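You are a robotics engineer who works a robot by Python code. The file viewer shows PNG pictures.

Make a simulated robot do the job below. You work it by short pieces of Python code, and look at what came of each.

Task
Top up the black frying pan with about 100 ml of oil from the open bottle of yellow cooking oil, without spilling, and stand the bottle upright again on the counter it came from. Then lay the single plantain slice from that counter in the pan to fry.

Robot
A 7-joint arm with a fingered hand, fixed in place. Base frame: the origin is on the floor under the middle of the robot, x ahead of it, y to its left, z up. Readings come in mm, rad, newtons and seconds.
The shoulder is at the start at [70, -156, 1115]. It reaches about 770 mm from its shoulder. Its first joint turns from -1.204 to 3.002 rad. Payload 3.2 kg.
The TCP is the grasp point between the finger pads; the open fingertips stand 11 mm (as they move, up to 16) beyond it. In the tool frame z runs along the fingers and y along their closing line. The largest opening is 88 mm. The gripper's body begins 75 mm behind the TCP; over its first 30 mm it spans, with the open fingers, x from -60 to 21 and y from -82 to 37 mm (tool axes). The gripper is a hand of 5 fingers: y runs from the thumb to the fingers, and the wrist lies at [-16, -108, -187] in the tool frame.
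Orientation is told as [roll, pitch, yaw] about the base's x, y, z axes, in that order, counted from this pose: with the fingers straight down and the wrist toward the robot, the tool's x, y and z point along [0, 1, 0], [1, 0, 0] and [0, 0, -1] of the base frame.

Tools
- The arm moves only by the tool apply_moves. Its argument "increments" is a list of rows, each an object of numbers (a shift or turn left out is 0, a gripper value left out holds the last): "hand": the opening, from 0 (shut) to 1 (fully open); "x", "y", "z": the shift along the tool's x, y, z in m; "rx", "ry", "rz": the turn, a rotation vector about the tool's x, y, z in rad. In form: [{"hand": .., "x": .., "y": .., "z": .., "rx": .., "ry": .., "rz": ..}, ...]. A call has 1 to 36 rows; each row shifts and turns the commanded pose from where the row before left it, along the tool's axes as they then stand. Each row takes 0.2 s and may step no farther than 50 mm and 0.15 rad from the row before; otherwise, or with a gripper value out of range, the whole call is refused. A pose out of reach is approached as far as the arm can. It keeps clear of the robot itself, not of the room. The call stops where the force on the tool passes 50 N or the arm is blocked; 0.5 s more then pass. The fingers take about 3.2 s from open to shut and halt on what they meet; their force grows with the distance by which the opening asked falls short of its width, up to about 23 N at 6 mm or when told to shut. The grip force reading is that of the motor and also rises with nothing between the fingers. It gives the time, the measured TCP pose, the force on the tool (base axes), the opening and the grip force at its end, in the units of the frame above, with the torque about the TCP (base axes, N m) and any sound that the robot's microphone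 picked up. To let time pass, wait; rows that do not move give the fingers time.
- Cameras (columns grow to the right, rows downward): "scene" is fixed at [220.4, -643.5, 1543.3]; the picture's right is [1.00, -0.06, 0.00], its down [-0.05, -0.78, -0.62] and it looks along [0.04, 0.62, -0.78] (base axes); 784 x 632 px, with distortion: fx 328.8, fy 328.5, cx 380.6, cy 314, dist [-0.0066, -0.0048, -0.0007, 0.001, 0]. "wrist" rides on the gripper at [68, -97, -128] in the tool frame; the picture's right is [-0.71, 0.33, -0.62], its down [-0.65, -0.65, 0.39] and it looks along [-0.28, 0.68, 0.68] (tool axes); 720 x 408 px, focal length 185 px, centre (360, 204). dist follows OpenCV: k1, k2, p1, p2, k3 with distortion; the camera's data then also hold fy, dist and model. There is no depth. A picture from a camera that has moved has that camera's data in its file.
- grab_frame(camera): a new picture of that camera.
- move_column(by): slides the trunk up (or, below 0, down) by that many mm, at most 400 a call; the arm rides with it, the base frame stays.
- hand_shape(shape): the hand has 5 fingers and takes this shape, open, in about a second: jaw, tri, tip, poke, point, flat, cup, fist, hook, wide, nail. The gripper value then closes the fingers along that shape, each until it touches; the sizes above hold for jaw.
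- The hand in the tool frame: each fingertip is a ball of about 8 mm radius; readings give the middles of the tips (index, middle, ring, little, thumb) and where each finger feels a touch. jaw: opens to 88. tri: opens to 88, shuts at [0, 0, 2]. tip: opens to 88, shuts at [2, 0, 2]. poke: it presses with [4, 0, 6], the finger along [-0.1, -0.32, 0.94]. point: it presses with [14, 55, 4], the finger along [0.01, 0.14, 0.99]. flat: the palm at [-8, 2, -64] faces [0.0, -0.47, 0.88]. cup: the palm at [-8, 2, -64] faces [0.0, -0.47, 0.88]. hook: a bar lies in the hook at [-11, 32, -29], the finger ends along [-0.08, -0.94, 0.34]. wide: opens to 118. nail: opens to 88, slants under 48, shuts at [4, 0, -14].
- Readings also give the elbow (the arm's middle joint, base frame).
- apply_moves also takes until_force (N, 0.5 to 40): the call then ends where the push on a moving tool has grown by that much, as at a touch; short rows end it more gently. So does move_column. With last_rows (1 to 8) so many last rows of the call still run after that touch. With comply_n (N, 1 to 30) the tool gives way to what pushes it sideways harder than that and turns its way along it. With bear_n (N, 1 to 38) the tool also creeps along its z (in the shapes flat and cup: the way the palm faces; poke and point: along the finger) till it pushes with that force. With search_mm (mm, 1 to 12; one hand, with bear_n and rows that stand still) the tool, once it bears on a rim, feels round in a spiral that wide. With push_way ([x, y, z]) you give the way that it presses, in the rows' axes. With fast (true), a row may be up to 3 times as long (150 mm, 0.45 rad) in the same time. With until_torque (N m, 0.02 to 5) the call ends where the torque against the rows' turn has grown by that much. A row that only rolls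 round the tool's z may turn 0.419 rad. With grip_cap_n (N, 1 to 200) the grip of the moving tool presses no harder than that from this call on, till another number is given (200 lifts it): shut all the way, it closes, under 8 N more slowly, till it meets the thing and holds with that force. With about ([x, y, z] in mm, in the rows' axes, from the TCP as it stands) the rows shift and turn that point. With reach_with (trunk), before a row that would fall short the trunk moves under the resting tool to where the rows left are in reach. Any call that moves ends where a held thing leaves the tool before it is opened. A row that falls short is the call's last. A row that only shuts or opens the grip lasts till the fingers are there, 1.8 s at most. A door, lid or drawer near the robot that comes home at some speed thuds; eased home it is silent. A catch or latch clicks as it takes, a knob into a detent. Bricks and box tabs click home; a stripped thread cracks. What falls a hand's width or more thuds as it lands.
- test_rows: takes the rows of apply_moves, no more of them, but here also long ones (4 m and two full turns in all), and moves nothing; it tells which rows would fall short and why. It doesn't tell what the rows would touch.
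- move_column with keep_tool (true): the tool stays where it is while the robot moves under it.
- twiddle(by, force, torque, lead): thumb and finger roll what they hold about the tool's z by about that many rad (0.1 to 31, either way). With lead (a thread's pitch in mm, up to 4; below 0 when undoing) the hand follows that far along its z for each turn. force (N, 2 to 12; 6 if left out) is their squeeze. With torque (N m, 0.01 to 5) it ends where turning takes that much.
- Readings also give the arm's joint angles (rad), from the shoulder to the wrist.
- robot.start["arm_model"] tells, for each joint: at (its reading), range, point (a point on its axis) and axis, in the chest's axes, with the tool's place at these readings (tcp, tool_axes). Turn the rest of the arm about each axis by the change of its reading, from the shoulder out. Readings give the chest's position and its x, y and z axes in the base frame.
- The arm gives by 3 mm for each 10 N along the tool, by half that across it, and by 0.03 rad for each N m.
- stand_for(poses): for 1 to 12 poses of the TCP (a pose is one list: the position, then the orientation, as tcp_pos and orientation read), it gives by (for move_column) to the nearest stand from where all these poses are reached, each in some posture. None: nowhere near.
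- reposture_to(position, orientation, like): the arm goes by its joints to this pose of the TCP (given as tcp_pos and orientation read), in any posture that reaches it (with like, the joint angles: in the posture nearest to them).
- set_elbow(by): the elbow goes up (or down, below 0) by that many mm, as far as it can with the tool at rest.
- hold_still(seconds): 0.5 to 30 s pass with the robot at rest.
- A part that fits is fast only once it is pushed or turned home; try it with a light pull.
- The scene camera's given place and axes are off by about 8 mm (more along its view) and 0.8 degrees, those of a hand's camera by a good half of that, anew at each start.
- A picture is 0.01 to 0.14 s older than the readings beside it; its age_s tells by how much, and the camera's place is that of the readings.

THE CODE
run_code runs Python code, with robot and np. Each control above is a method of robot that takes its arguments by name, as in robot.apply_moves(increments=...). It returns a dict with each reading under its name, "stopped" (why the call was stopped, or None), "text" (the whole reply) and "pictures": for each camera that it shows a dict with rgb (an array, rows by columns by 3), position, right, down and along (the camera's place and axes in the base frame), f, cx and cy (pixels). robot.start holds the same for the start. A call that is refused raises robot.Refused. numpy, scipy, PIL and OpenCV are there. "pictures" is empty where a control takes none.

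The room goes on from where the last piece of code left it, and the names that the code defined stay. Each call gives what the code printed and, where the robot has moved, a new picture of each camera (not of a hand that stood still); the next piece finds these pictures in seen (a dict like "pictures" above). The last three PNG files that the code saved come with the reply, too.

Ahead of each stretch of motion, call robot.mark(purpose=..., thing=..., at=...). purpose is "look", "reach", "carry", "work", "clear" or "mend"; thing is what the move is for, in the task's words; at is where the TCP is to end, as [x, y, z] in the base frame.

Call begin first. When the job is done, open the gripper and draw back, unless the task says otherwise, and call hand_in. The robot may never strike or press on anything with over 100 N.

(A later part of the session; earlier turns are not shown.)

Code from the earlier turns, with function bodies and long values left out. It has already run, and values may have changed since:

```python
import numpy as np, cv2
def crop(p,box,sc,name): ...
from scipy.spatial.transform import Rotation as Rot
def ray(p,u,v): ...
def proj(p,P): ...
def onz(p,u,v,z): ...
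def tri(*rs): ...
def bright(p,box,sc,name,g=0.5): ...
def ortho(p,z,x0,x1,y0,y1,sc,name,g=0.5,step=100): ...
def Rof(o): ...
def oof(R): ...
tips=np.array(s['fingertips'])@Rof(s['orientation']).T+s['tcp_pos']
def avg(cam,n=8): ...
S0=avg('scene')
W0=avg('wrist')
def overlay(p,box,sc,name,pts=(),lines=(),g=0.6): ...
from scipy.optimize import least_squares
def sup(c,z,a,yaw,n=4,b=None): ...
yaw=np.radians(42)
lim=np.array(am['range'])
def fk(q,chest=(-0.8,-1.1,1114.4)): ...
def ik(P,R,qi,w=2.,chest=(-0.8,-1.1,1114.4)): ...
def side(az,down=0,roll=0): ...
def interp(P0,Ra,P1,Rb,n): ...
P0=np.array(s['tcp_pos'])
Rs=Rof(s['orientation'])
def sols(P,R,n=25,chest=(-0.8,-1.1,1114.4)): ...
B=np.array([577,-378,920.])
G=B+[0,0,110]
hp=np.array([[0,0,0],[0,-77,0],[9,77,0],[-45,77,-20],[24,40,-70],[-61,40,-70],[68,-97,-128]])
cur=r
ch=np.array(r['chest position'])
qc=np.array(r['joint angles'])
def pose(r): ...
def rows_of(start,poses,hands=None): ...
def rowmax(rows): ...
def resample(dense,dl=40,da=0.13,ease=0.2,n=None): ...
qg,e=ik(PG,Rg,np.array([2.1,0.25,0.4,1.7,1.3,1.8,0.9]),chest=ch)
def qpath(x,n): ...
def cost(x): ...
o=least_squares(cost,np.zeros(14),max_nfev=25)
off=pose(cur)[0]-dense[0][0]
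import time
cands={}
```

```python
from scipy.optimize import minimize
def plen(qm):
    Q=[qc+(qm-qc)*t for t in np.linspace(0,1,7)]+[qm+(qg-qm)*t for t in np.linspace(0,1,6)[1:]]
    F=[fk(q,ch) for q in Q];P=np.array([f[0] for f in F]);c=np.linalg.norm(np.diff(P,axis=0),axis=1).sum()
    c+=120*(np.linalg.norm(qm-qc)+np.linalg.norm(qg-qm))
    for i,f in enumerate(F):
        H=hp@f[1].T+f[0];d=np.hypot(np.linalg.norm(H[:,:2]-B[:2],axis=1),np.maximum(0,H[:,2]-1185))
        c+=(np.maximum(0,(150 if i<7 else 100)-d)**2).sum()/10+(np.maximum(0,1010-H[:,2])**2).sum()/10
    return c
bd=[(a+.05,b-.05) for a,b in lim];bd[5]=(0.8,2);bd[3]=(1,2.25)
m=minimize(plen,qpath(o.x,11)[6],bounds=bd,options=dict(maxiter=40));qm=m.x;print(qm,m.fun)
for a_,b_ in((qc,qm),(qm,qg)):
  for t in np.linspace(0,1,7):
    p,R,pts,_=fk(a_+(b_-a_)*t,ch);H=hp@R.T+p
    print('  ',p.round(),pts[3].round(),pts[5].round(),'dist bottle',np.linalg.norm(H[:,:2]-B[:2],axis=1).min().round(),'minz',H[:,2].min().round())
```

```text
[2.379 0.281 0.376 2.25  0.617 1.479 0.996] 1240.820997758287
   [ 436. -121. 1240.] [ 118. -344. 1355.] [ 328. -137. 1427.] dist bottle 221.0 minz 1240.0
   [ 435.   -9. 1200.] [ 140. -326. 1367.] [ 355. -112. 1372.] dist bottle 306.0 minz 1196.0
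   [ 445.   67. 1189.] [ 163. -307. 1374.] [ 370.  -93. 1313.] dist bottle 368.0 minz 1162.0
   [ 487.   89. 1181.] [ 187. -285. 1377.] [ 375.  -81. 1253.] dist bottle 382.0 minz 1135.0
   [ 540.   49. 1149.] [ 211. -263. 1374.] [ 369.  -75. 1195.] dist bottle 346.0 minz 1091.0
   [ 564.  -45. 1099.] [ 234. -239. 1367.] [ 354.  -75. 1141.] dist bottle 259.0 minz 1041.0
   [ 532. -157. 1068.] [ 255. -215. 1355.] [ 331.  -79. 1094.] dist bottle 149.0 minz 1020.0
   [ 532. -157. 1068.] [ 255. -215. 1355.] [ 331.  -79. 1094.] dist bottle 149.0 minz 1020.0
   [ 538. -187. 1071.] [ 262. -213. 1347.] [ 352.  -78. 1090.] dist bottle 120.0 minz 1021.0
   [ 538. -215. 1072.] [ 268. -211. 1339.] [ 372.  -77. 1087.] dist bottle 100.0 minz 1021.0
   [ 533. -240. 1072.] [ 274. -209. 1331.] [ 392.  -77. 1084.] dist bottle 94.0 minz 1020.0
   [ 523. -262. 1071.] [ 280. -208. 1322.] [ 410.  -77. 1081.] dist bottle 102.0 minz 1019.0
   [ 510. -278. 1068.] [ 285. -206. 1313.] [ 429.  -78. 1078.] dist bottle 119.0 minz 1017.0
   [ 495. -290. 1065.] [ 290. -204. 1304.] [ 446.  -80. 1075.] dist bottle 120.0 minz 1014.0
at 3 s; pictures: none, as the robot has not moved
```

```python
Q=qpath(o.x,21);qa,qb=Q[6],Q[13]
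ok=True
for a_,b_ in((qc,qa),(qa,qb)):
  for t in np.linspace(0,1,5):
    p,R,pts,_=fk(a_+(b_-a_)*t,ch);H=hp@R.T+p;d=np.linalg.norm(H[:,:2]-B[:2],axis=1).min()
    print('  ',p.round(),d.round(),H[:,2].min().round());ok&=d>130 and H[:,2].min()>995
if ok:
  robot.mark(purpose='reach',thing='open bottle of yellow cooking oil',at=[float(v) for v in G])
  for q in (qa,qb):
    p,R,_,_=fk(q,ch)
    cur=robot.reposture_to(position=[float(v) for v in p],orientation=[float(v) for v in oof(R)],like=[float(v) for v in q]);print(q,cur['joint angles'],cur['stopped'])
    if np.abs(np.array(cur['joint angles'])-q).max()>0.5 or cur['stopped']: break
  print(cur['text'])
```

```text
[ 436. -121. 1240.] 221.0 1240.0
   [ 446.  -86. 1201.] 230.0 1195.0
   [ 463.  -65. 1179.] 233.0 1155.0
   [ 494.  -68. 1165.] 221.0 1122.0
   [ 533. -102. 1148.] 189.0 1091.0
   [ 533. -102. 1148.] 189.0 1091.0
   [ 557.  -84. 1156.] 215.0 1090.0
   [ 572.  -91. 1142.] 204.0 1070.0
   [ 568. -121. 1111.] 182.0 1037.0
   [ 538. -166. 1075.] 143.0 1006.0
[ 2.902  0.917  0.165  2.015 -0.405 -0.271  0.925] [2.909, 0.902, 0.152, 2.025, -0.356, -0.258, 0.88] None
[2.63  0.481 0.292 2.305 0.673 1.02  1.033] [2.628, 0.485, 0.293, 2.311, 0.668, 1.026, 1.031] None
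time_s: 7.6
tcp_pos: [538.0, -166.4, 1074.8]
orientation: [1.296, 0.464, -1.4]
contact_force: [-0.1, 0.5, 0.5]
moment: [0.03, 0.02, 0.0]
width: 117.4
gripper_force: 0.1
shape: wide
fingertips: [[9.5, 65.2, -11.0], [-9.2, 65.9, -5.1], [-28.4, 65.9, -11.0], [-48.2, 59.9, -29.3], [0.2, -68.4, -4.9]]
joint angles: [2.628, 0.485, 0.293, 2.311, 0.668, 1.026, 1.031]
elbow: [202.4, -266.0, 1380.0]
trunk travel left (down, up): [-825.0, 15.0]
chest position: [0.5, -0.9, 1199.6]
chest axes: [[1.0, 0.0, -0.0005], [0.0, 1.0, 0.0012], [0.0005, -0.0012, 1.0]]
at 8 s; pictures: scene, wrist
```

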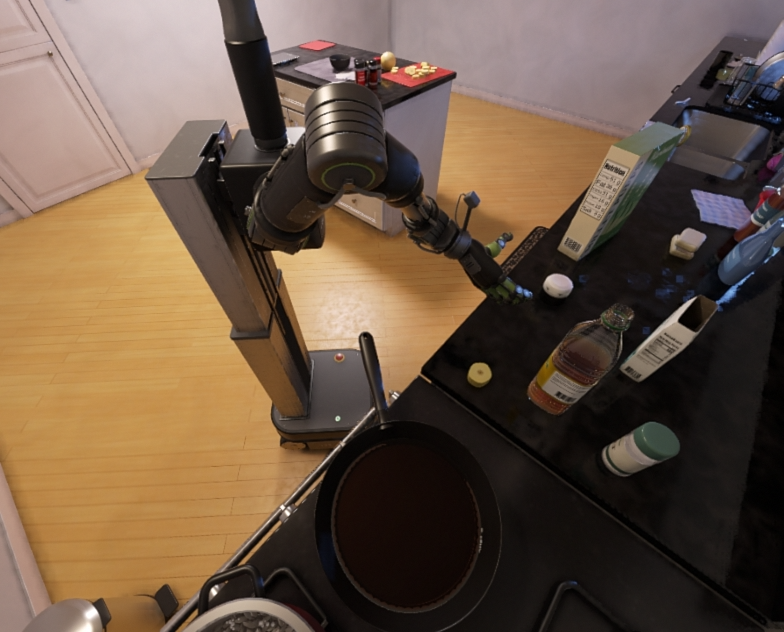

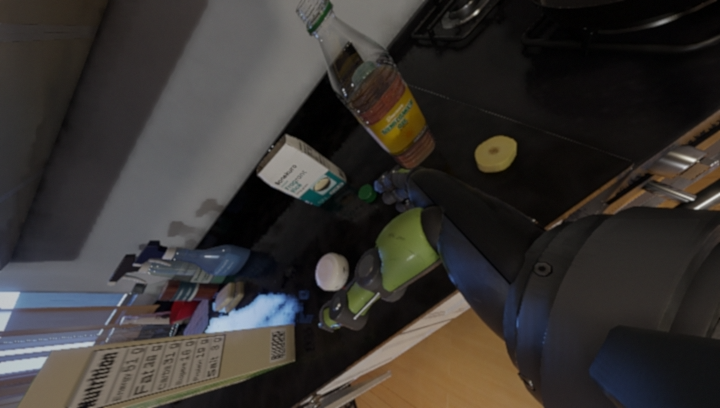

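```python
W1=avg('wrist');S1=avg('scene')
def virt(p,target,f,size,g=0.6):
    a=np.array(target,float)-p['position'];a/=np.linalg.norm(a);r_=np.cross(a,[0,0,1.]);r_/=np.linalg.norm(r_);d=np.cross(a,r_)
    w,h=size;U,V=np.meshgrid(np.arange(w),np.arange(h))
    P=p['position']+100*(a+((U.ravel()-w/2)/f)[:,None]*r_+((V.ravel()-h/2)/f)[:,None]*d)
    uv=proj(p,P).reshape(h,w,2).astype(np.float32)
    im=cv2.remap(p['rgb'],uv[...,0],uv[...,1],cv2.INTER_CUBIC);im[(((P-p['position'])@p['along'])<=0).reshape(h,w)]=0
    return dict(position=p['position'],along=a,right=r_,down=d,f=f,cx=w/2,cy=h/2,rgb=im)
V1=virt(W1,(577,-378,1050),1100,(900,1100))
c=(577,-378)
L=[sup(c,920+h,a,yaw,n) for h,a,n in [(4,39,3.5),(58,39,3.5),(132,39,3.5),(152,39,3.5),(190,37,3),(245,19,2),(265,16,2)]]
overlay(V1,(0,0,900,1100),1,'a.png')
overlay(V1,(0,0,900,1100),1,'b.png',lines=L)
overlay(W1,(400,0,720,200),4,'c.png',g=0.45)
```

```text
at 8 s; pictures: a.png, b.png, c.png
```

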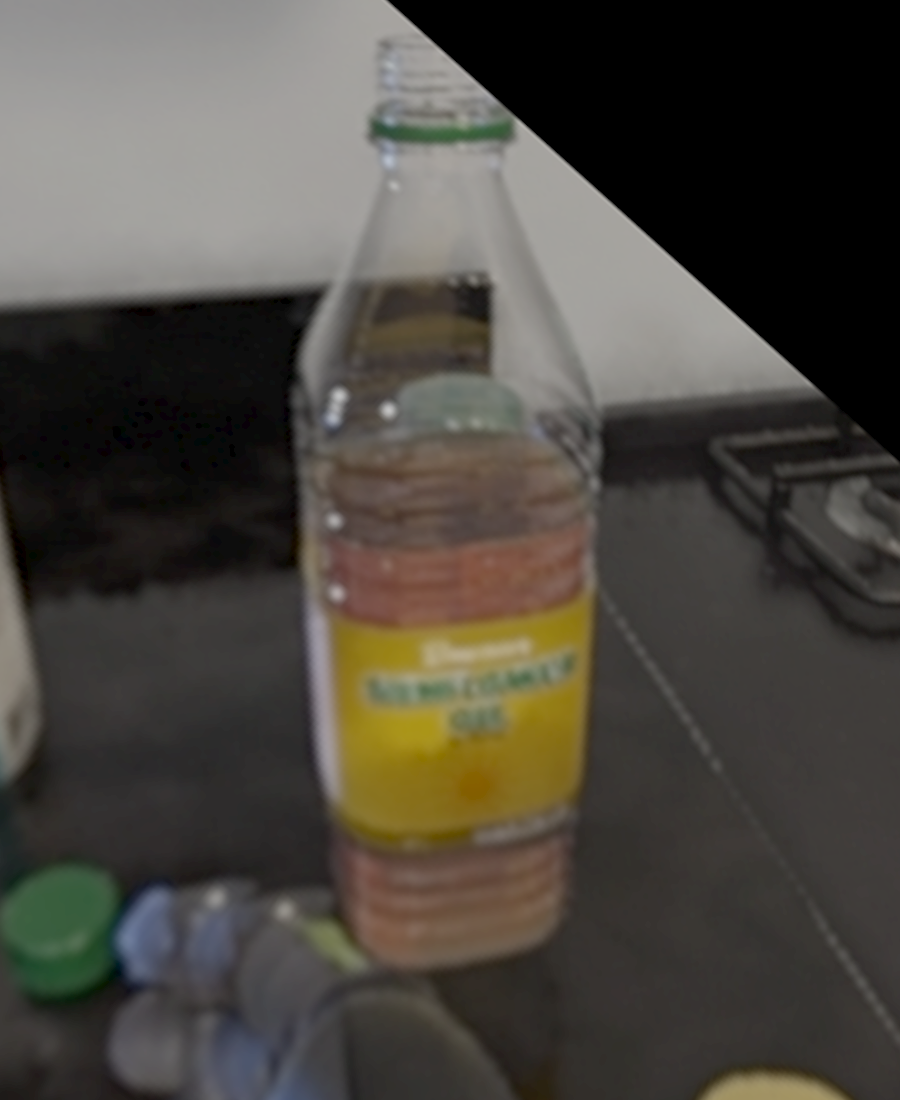

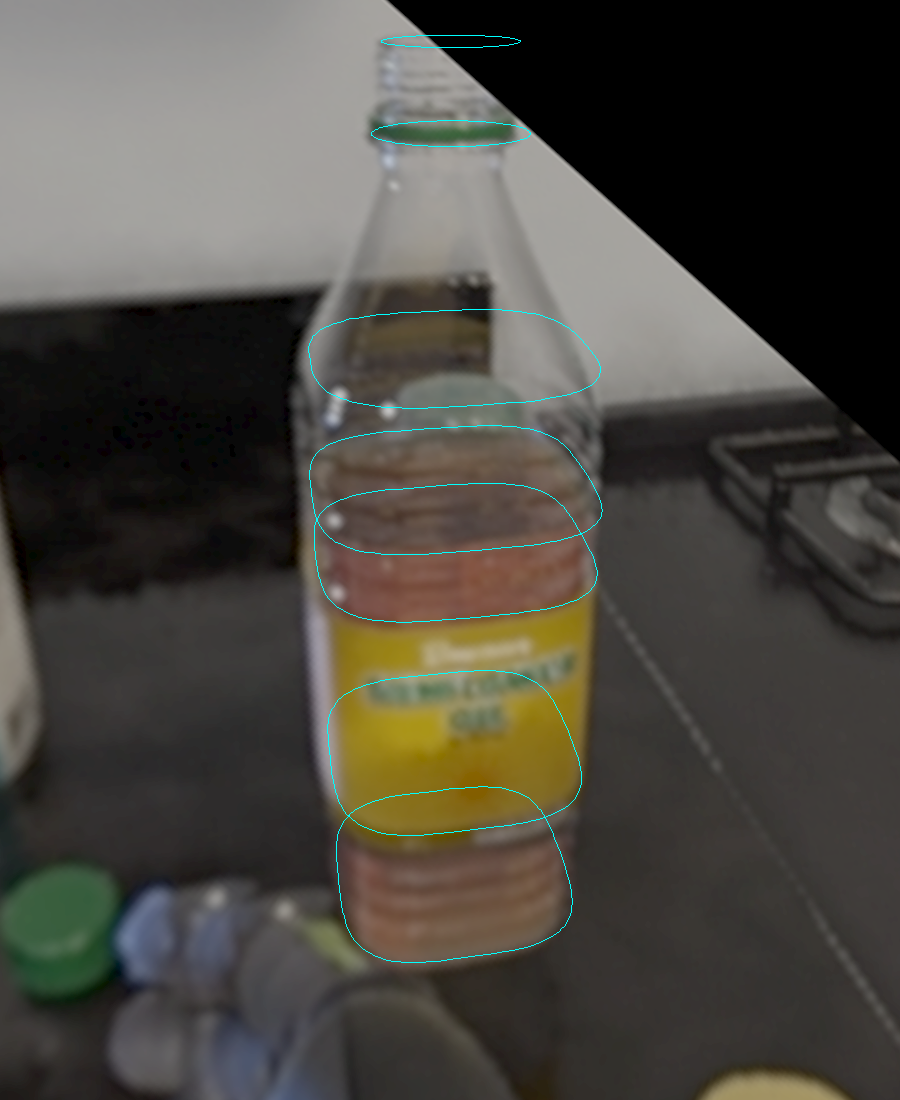

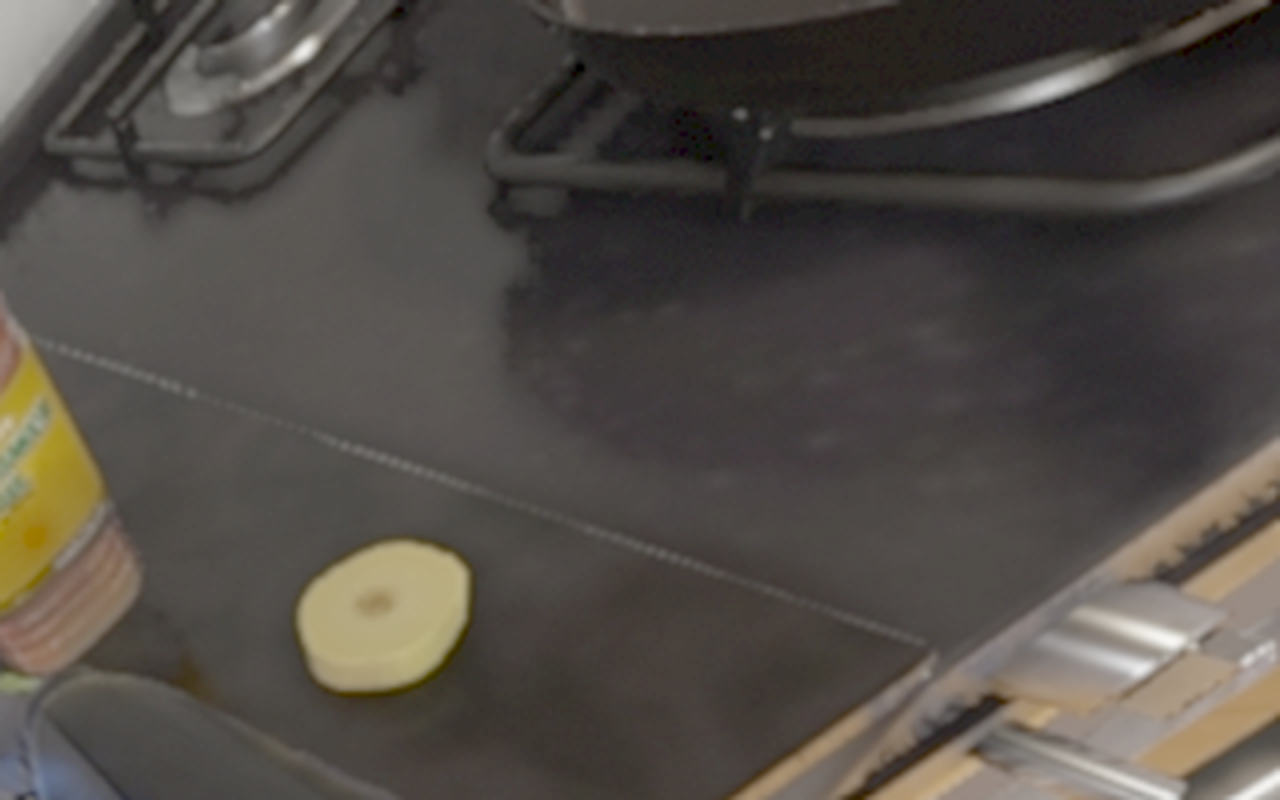

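```python
sec=sup((0,0),0,41,0,3.5)
Ls=[np.stack([np.full(121,x),sec[:,0],sec[:,1]],1)@Rs.T+P0 for x in (9,-48)]
overlay(S0,(430,110,560,220),8,'a.png',tips,Ls,g=0.45)
overlay(W0,(290,130,520,360),4,'b.png',tips,Ls[:1],g=0.45)
print(tri(ray(S0,479.8,371.8),ray(W0,344.8,320.5),ray(W1,400+376/4-.5,602/4-.5)))
print(tri(ray(W0,344.8,320.5),ray(W1,400+376/4-.5,602/4-.5)))
print('corner',tri(ray(S0,421.5,369),ray(W1,400+933/4-.5,645/4-.5)))
print('ring',tri(ray(S0,515+902/9-.5,290+272/9-.5),ray(V1,443,124)))
def circ(c,z,r): return sup(c,z,r,0,2)
Lp=[]
for z in (980,990,1000,1010):
    k=(1543.3-z)/623.3;Lp.append(circ((220.4+48.1*k,-643.5+80.5*k),z,151.5*k))
overlay(W1,(500,0,720,80),5,'c.png',lines=Lp,g=0.45)
```

```text
(array([ 445.194, -328.674,  939.737]), [0.6, 1.0, 0.9])
(array([ 446.013, -331.152,  936.194]), [0.8, 0.8])
corner (array([ 329.84 , -300.656,  914.497]), [0.4, 0.4])
ring (array([ 577.184, -375.731, 1166.698]), [0.4, 0.4])
at 8 s; pictures: a.png, b.png, c.png
```

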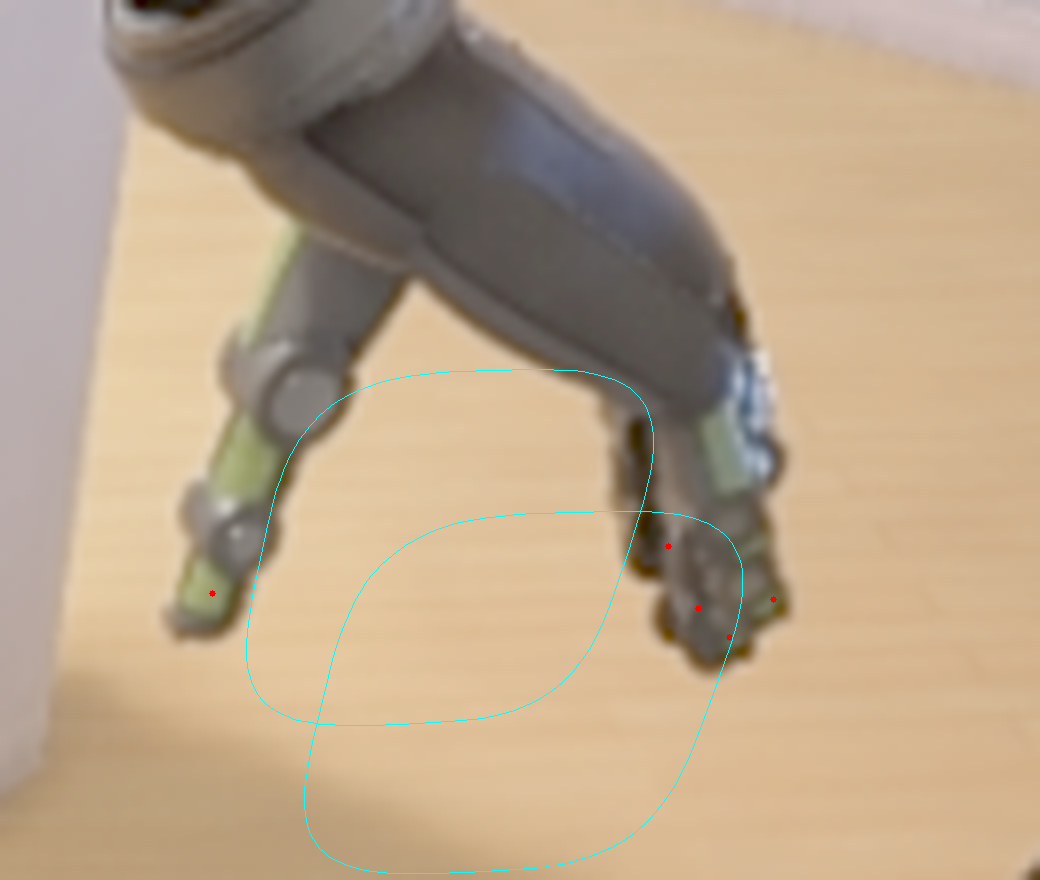

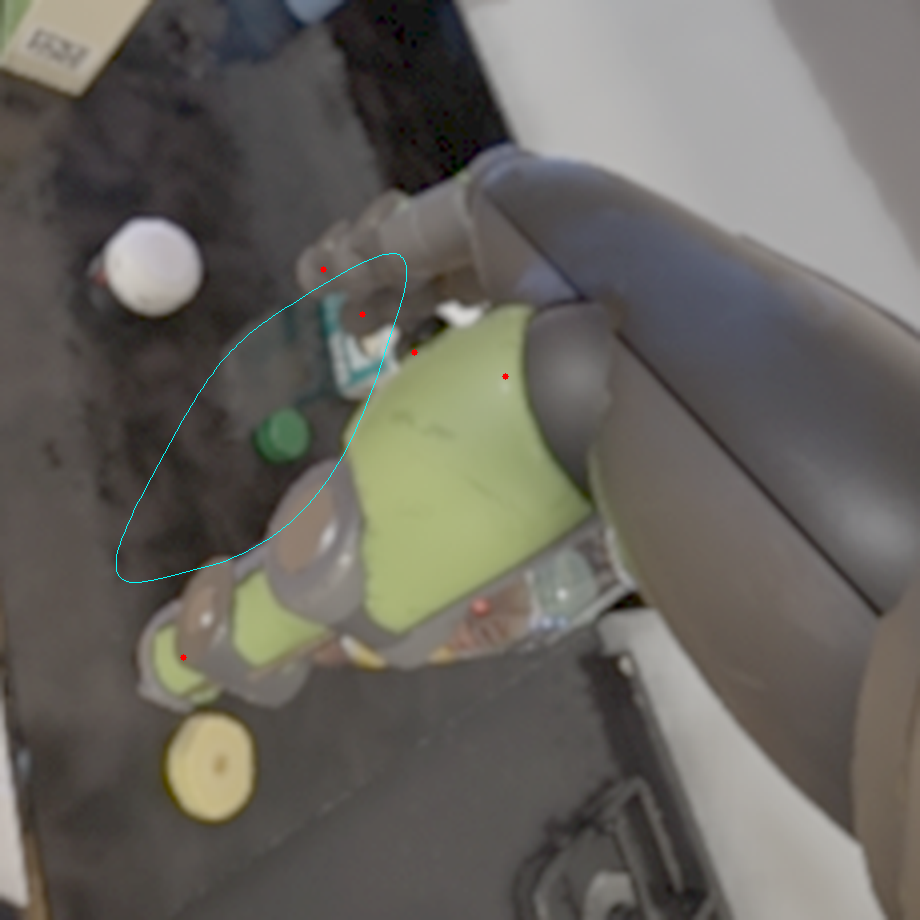

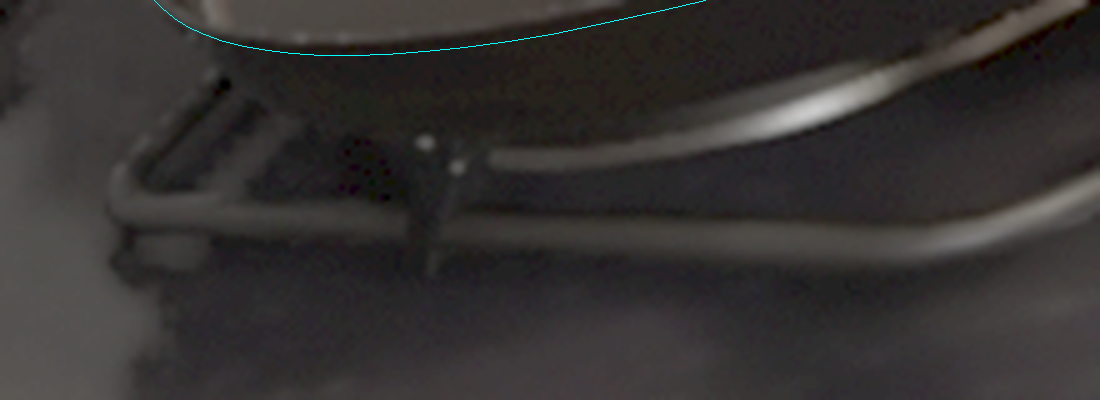

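```python
B=np.array([578,-376.5,919.]);AZ=-47;DN=4
Rg=side(AZ,DN);fw=side(AZ)[:,2];G=B+[0,0,109]+3*fw
def bez(pts,Ra,Rb,n=60,r0=0,r1=1):
    from math import comb
    pts=np.array(pts,float);k=len(pts)-1;rv=Rot.from_matrix(Ra.T@Rb).as_rotvec();out=[]
    for t in np.linspace(0,1,n):
        out.append((sum(comb(k,i)*t**i*(1-t)**(k-i)*pts[i] for i in range(k+1)),Ra@Rot.from_rotvec(rv*np.clip((t-r0)/(r1-r0),0,1)).as_matrix()))
    return out
Pc,Rc=pose(cur);PG=G-80*fw+[0,0,8]
dn=bez([Pc,PG-60*fw+[0,0,15],PG],Rc,Rg,r1=0.85)
pa=resample(dn,25,0.13,0.2)
for p,R in pa:
    H=hp@R.T+p;print(p.round(),np.linalg.norm(H[:,:2]-B[:2],axis=1).min().round(),H[:,2].min().round())
rows=rows_of((Pc,Rc),pa);print(rowmax(rows))
more=[(G,Rg),(G+[0,0,50],Rg),(np.array([480,-520,1075.]),side(-75,DN)),(np.array([480,-580,1030.]),side(-80,DN,85))]
print(robot.test_rows(increments=rows_of((Pc,Rc),pa+more))['text'])
```

```text
[ 536. -171. 1074.] 137.0 1006.0
[ 530. -184. 1071.] 126.0 1005.0
[ 522. -202. 1067.] 114.0 1004.0
[ 516. -221. 1063.] 107.0 1003.0
[ 512. -238. 1059.] 105.0 1002.0
[ 509. -254. 1055.] 107.0 1002.0
[ 508. -268. 1051.] 111.0 1000.0
[ 508. -282. 1047.] 115.0 995.0
[ 511. -294. 1044.] 106.0 990.0
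[ 515. -305. 1041.] 96.0 985.0
[ 522. -316. 1037.] 82.0 981.0
[ 525. -320. 1036.] 77.0 980.0
(12, np.float64(0.020775078521511187), np.float64(0.1291370613983436))
every row is in reach
fingertips at the last pose, as now bent (base frame): [[463.0, -572.0, 966.0], [483.0, -573.0, 964.0], [499.0, -563.0, 962.0], [514.0, -541.0, 967.0], [485.0, -575.0, 1098.0]]
at 8 s; pictures: scene, wrist
```

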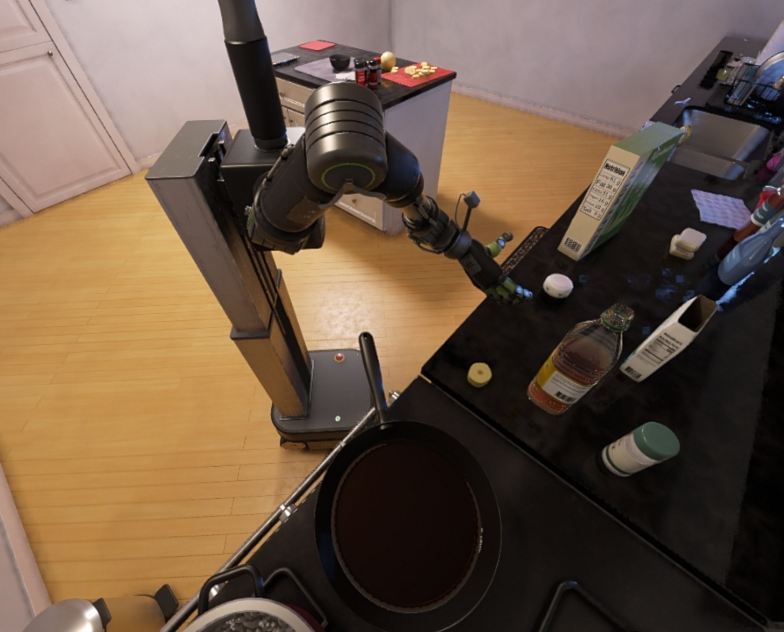

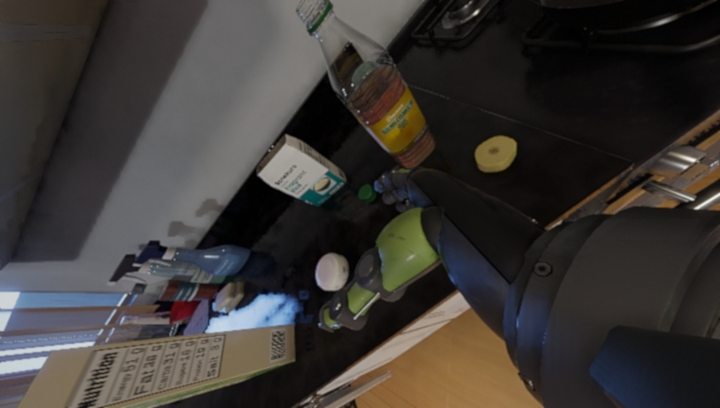

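```python
robot.mark(purpose='reach',thing='open bottle of yellow cooking oil',at=[float(v) for v in G])
cur=robot.apply_moves(increments=rows);cmd=pa[-1];print(cur['text'])
print(cmd[0],oof(cmd[1]))
tare=robot.hold_still(seconds=2);print(tare['text'])
W2=avg('wrist');S2=avg('scene')
V2=virt(W2,(577,-378,1060),600,(900,1100))
prof=[(4,39,3.5),(54,40.5,3.5),(132,40.5,3.5),(154,40.5,3.5),(186,40,3.5),(247,17,2),(266,14.5,2)]
L=[sup(B,B[2]+h,a,np.radians(43),n) for h,a,n in prof]
overlay(V2,(0,0,900,1100),1,'a.png')
overlay(V2,(0,0,900,1100),1,'b.png',lines=L)
```

```text
time_s: 10.4
tcp_pos: [527.7, -319.7, 1036.2]
orientation: [1.503, -0.003, -2.391]
contact_force: [0.2, 0.3, -0.2]
moment: [-0.01, 0.0, 0.01]
width: 117.4
gripper_force: 0.0
shape: wide
fingertips: [[9.5, 65.2, -11.0], [-9.2, 65.9, -5.1], [-28.4, 65.9, -11.0], [-48.2, 59.9, -29.3], [0.2, -68.4, -4.9]]
joint angles: [1.99, 0.115, 0.253, 1.508, 1.372, 1.716, 1.0]
elbow: [306.5, -177.0, 1277.7]
joints allow a turn about the tool's z of: [3.316, -2.443]
trunk travel left (down, up): [-825.0, 15.0]
chest position: [0.9, -1.2, 1199.8]
chest axes: [[1.0, 0.0, -0.0009], [0.0, 1.0, 0.0009], [0.0009, -0.0009, 1.0]]
[ 525.486 -320.186 1036.   ] [ 1.501  0.    -2.391]
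time_s: 12.4
tcp_pos: [527.7, -319.8, 1036.1]
orientation: [1.502, -0.001, -2.391]
contact_force: [-0.6, 0.9, -1.0]
mean force: [0.08, 0.05, 0.15]
moment: [0.02, 0.05, -0.03]
width: 117.4
gripper_force: 0.1
shape: wide
fingertips: [[9.5, 65.2, -11.0], [-9.2, 65.9, -5.1], [-28.4, 65.9, -11.0], [-48.2, 59.9, -29.3], [0.2, -68.4, -4.9]]
joint angles: [1.991, 0.115, 0.253, 1.51, 1.372, 1.716, 1.002]
elbow: [306.5, -177.0, 1277.7]
trunk travel left (down, up): [-825.0, 15.0]
chest position: [1.0, -1.3, 1199.8]
chest axes: [[1.0, 0.0, -0.001], [0.0, 1.0, 0.001], [0.001, -0.001, 1.0]]
at 12 s; pictures: scene, wrist, a.png, b.png
```

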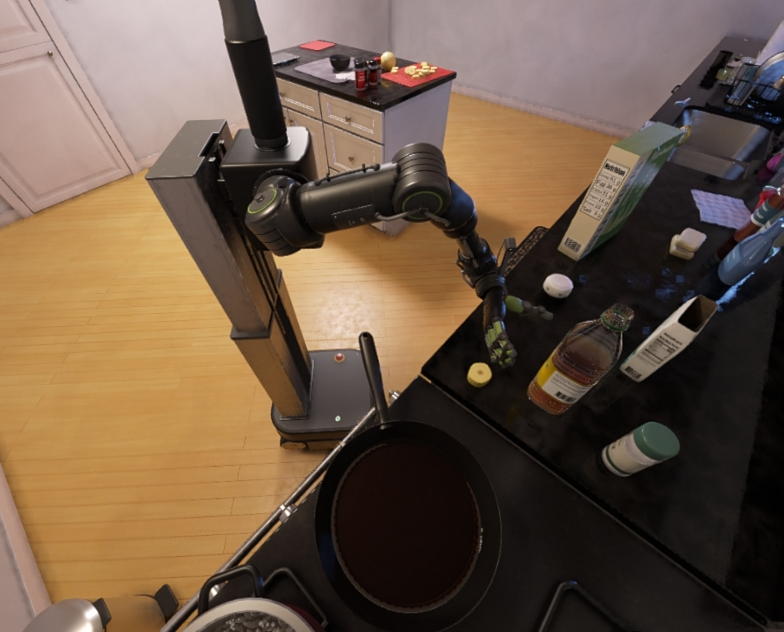

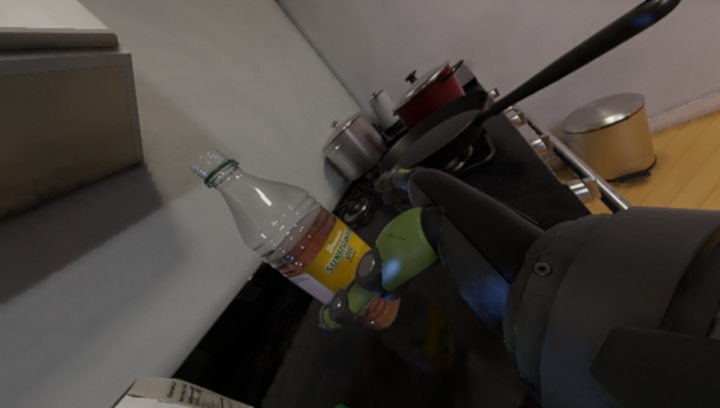

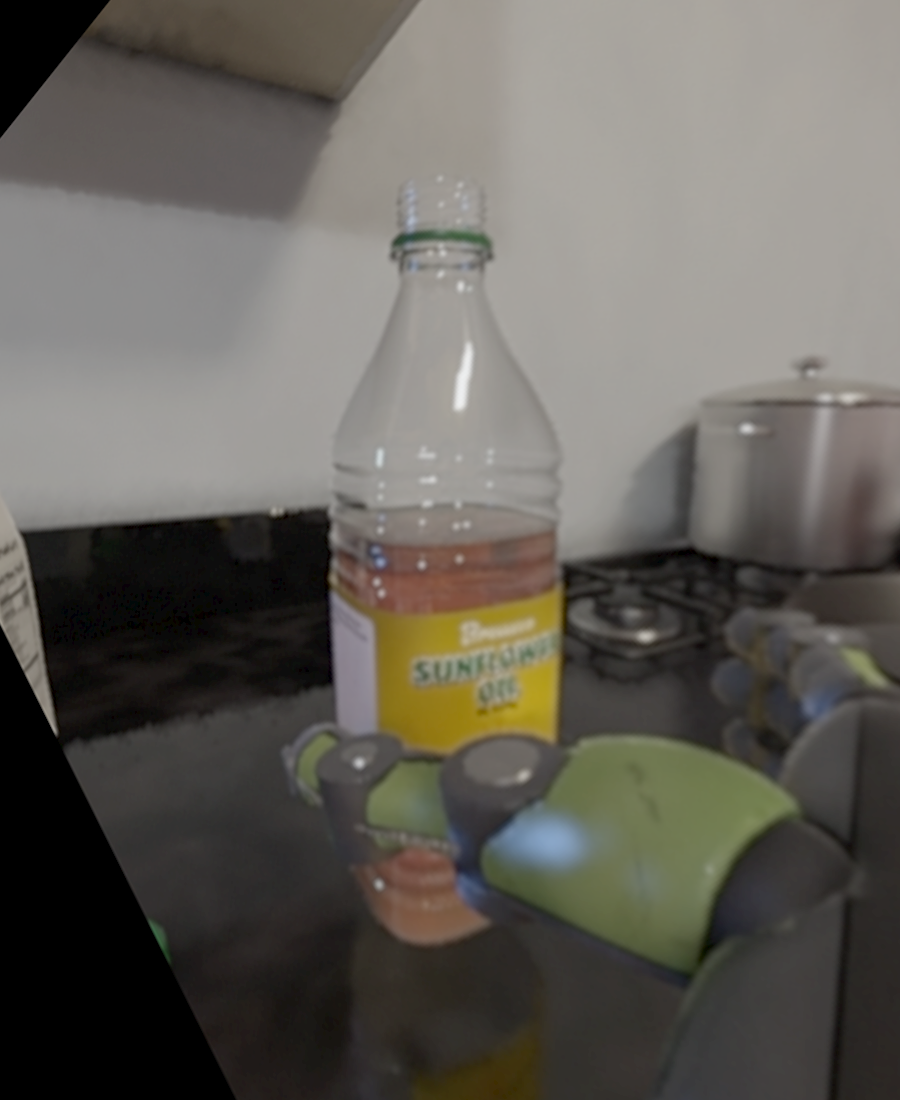

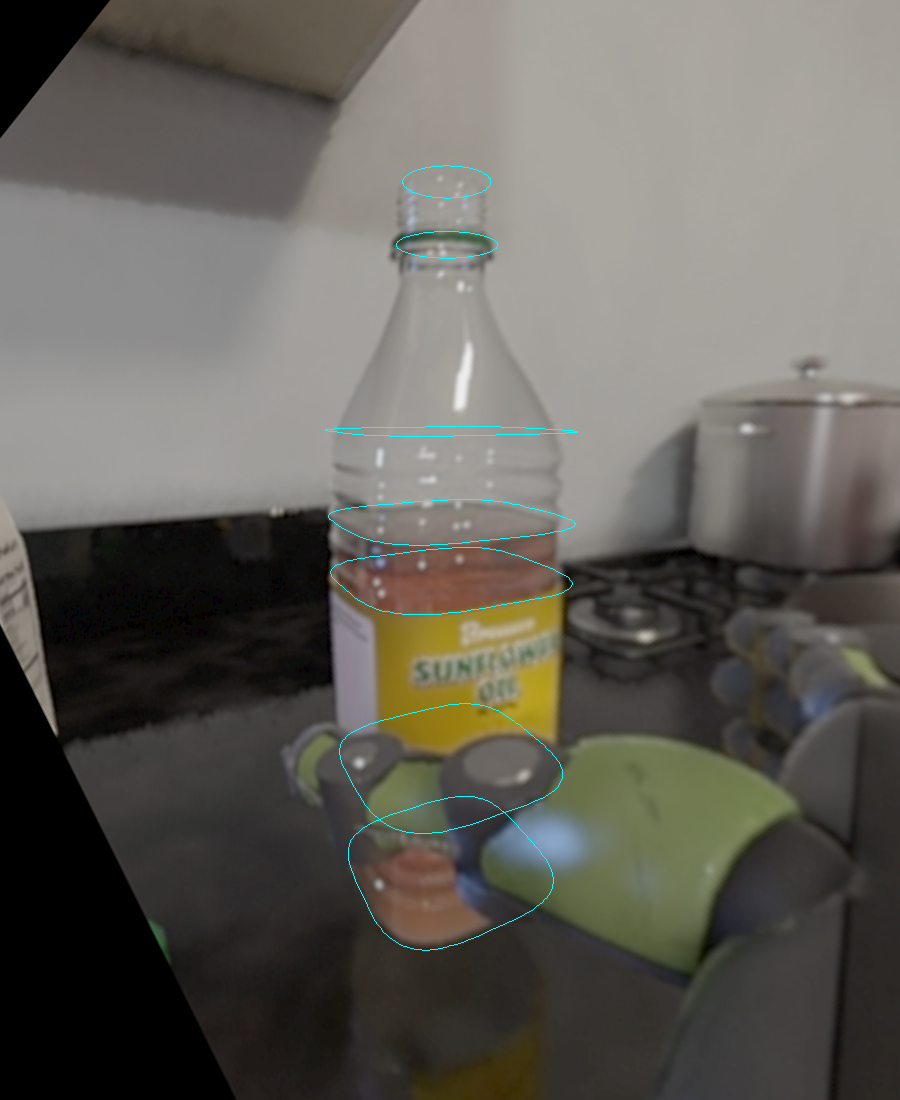

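```python
sc=lambda x,y:(515+x/9-.5,290+y/9-.5)
sil=[(V1,303,560),(V1,597,600),(V1,320,780),(V1,580,800),(V2,330,590),(V2,562,590),(V2,337,720),(V2,558,720)]+[(S0,*sc(*p)) for p in[(270,650),(195,770),(700,880),(560,1000)]]
edge=[(V2,*p) for p in[(335,592),(360,607),(400,614),(450,611),(500,604),(550,592)]]+[(V1,*p) for p in[(310,590),(335,615),(380,626),(450,624),(520,616),(580,597)]]+[(S0,*sc(*p)) for p in[(335,620),(345,670),(400,725),(480,785),(560,835),(640,862)]]
def rad(P,x):
    d=(P[...,:2]-x[:2])@np.array([[np.cos(x[2]),-np.sin(x[2])],[np.sin(x[2]),np.cos(x[2])]]);return (abs(d[...,0])**x[4]+abs(d[...,1])**x[4])**(1/x[4])-x[3]
def f(x):
    out=[];t=np.arange(100,900,1.)[:,None]
    for p,u,v in sil:
        o_,d=ray(p,u,v);out.append(rad(o_+t*d,x).min())
    for p,u,v in edge:
        o_,d=ray(p,u,v);out.append(rad(onz(p,u,v,x[5]),x)*abs(d[2]))
    return np.array(out)
ft=least_squares(f,[579,-376,0.75,39,3.5,1051]);print(ft.x,np.degrees(ft.x[2]),ft.fun)
print('ring',tri(ray(V2,442,245),ray(V1,443,124)),tri(ray(V2,442,245),ray(V1,443,124),ray(S0,*sc(902,272))))
cB=ft.x[:2]
def atb(p,u,v):
    o_,d=ray(p,u,v);t=((cB-o_[:2])@d[:2])/(d[:2]@d[:2]);P=o_+t*d;return np.linalg.norm(P[:2]-cB),P[2]
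for (ul,ur,v) in [(399,486,190),(400,485,275),(392,494,310),(377,512,350),(357,535,390),(340,553,425),(332,561,460),(330,562,590)]:
    a,b=atb(V2,ul,v),atb(V2,ur,v);print(round((a[0]+b[0])/2,1),round((a[1]+b[1])/2-920,1))
Vp=virt(W2,(300,-570,980),1000,(1200,700))
overlay(Vp,(0,0,1200,700),1,'a.png',lines=Lp[:2],g=0.5)
overlay(Vp,(0,0,1200,700),1,'b.png',g=0.5)
print('handle',tri(ray(S0,365.5,337),ray(W2,670,-2)))
```

```text
[ 578.761 -377.553    0.748   40.825    3.011 1050.386] 42.86799926468427 [-0.108  1.303 -0.191  0.88   0.566 -1.272  0.307 -0.628  1.305 -1.457 -0.41  -0.989  0.998  0.883  0.431 -0.315 -0.286 -0.477  0.077  0.033 -0.29
 -0.539 -0.5   -0.102 -0.008  0.682 -0.137  0.375  0.581 -0.155]
ring (array([ 579.944, -379.106, 1166.563]), [0.3, 0.3]) (array([ 578.074, -375.598, 1166.179]), [1.1, 1.0, 0.7])
14.4 262.8
14.5 236.7
17.6 225.4
23.6 212.2
31.5 198.7
38.0 186.7
41.3 174.6
43.9 126.8
handle (array([ 212.956, -273.776, 1009.904]), [1.5, 1.5])
at 12 s; pictures: a.png, b.png
```

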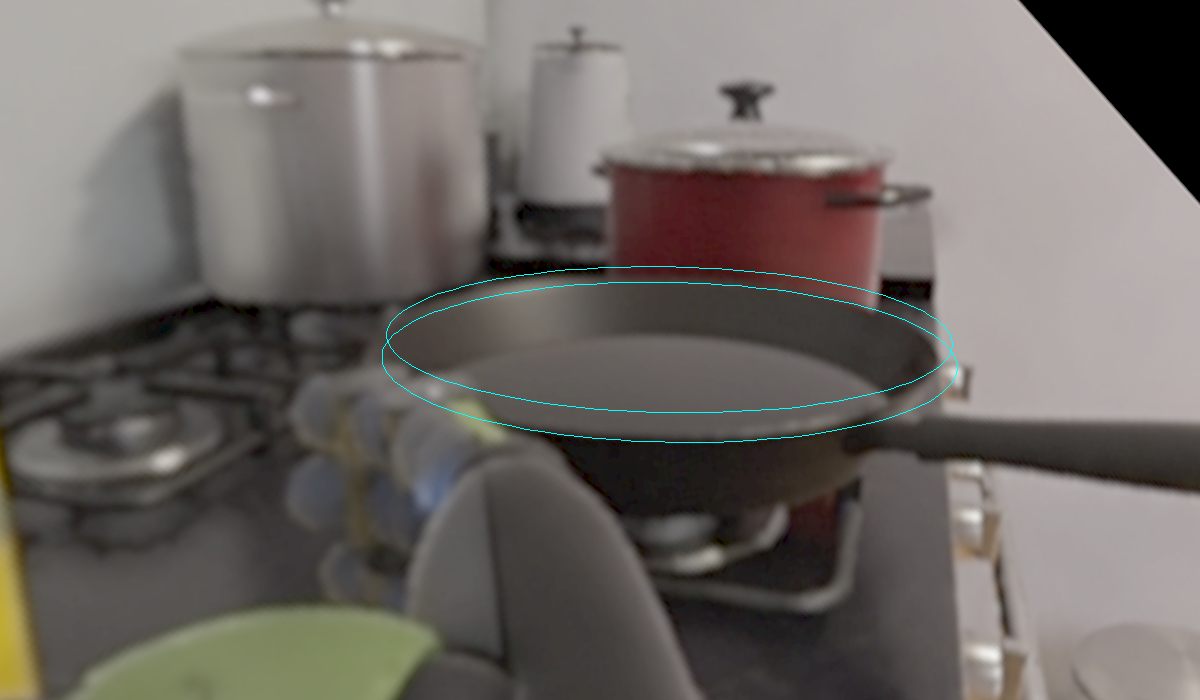

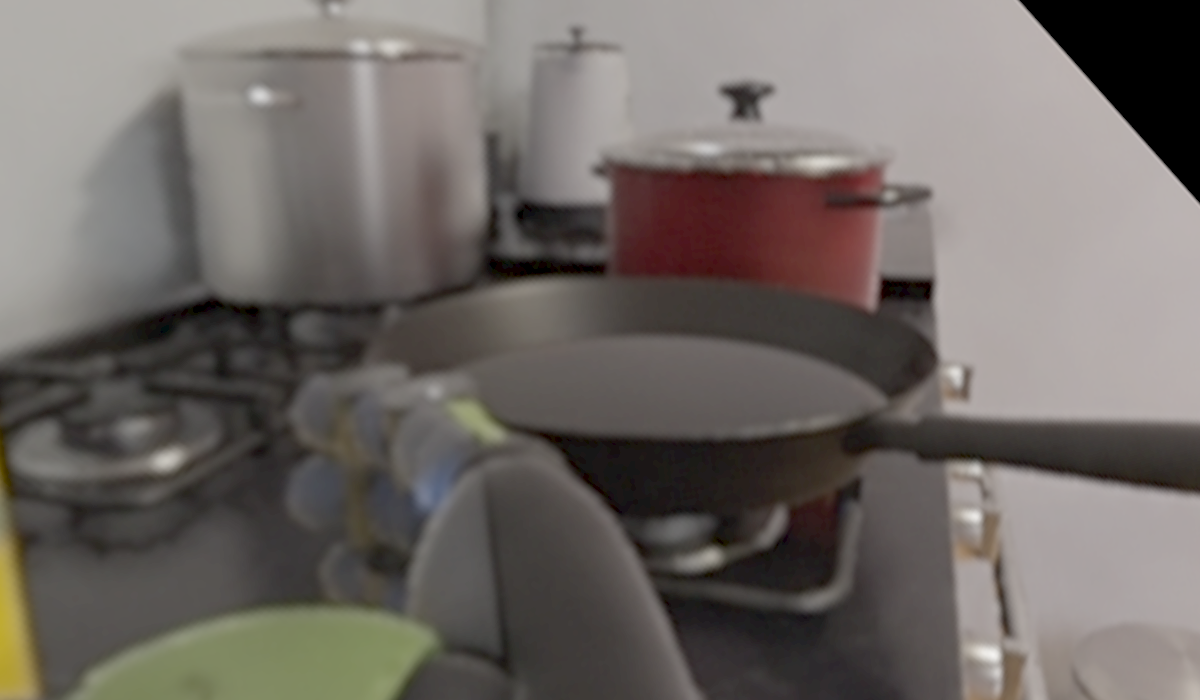

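```python
B=np.array([579,-378,919.]);G=B+[0,0,109]+2*fw
Pc,Rc=pose(cur)
pa=resample(bez([Pc,G-45*fw,G],Rc,Rg),18,0.1,0.3)
hands=[None]*len(pa)+[0.85,0.76,0.70,0.0,0.0]
pa=pa+[pa[-1]]*5
robot.mark(purpose='reach',thing='open bottle of yellow cooking oil',at=[float(v) for v in G])
cur=robot.apply_moves(increments=rows_of((Pc,Rc),pa,hands));print(cur['text'],G)
W3=avg('wrist');S3=avg('scene');grasp=cur
V3=virt(W3,(579,-378,1070),500,(900,1100))
prof=[(4,39,3),(54,40.7,3),(131.4,40.7,3),(154,40,3),(247.4,17,2),(265,14.5,2)]
L=[sup(B,B[2]+h,a,np.radians(43),n) for h,a,n in prof]
overlay(V3,(0,0,900,1100),1,'a.png',lines=L)
overlay(S3,(490,270,650,430),6,'b.png',lines=L)
```

```text
time_s: 16.9
tcp_pos: [578.0, -378.4, 1027.5]
orientation: [1.5, -0.003, -2.388]
contact_force: [-0.4, 1.5, 0.4]
mean force: [-0.84, 0.17, 0.13]
moment: [-0.05, 0.07, 0.02]
width: 76.0
gripper_force: 22.9
shape: wide
fingertips: [[8.5, 46.2, -0.8], [-10.4, 45.3, 4.1], [-27.9, 50.4, 0.3], [-44.9, 42.5, -17.1], [-0.3, -43.4, 2.4]]
touch: [[8.6, 38.3, -18.2], [-10.4, 38.9, 3.8], [-28.9, 38.9, -15.0], [-43.8, 37.9, -14.0], [0.1, -38.4, 3.2]]
joint angles: [1.841, 0.168, 0.185, 1.178, 1.297, 1.566, 0.831]
elbow: [312.8, -192.5, 1240.8]
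joints allow a turn about the tool's z of: [2.618, -3.316]
trunk travel left (down, up): [-825.0, 15.0]
chest position: [0.8, -1.2, 1199.8]
chest axes: [[1.0, 0.0001, -0.0008], [-0.0001, 1.0, 0.0009], [0.0008, -0.0009, 1.0]] [ 580.364 -379.463 1028.   ]
at 17 s; pictures: scene, wrist, a.png, b.png
```

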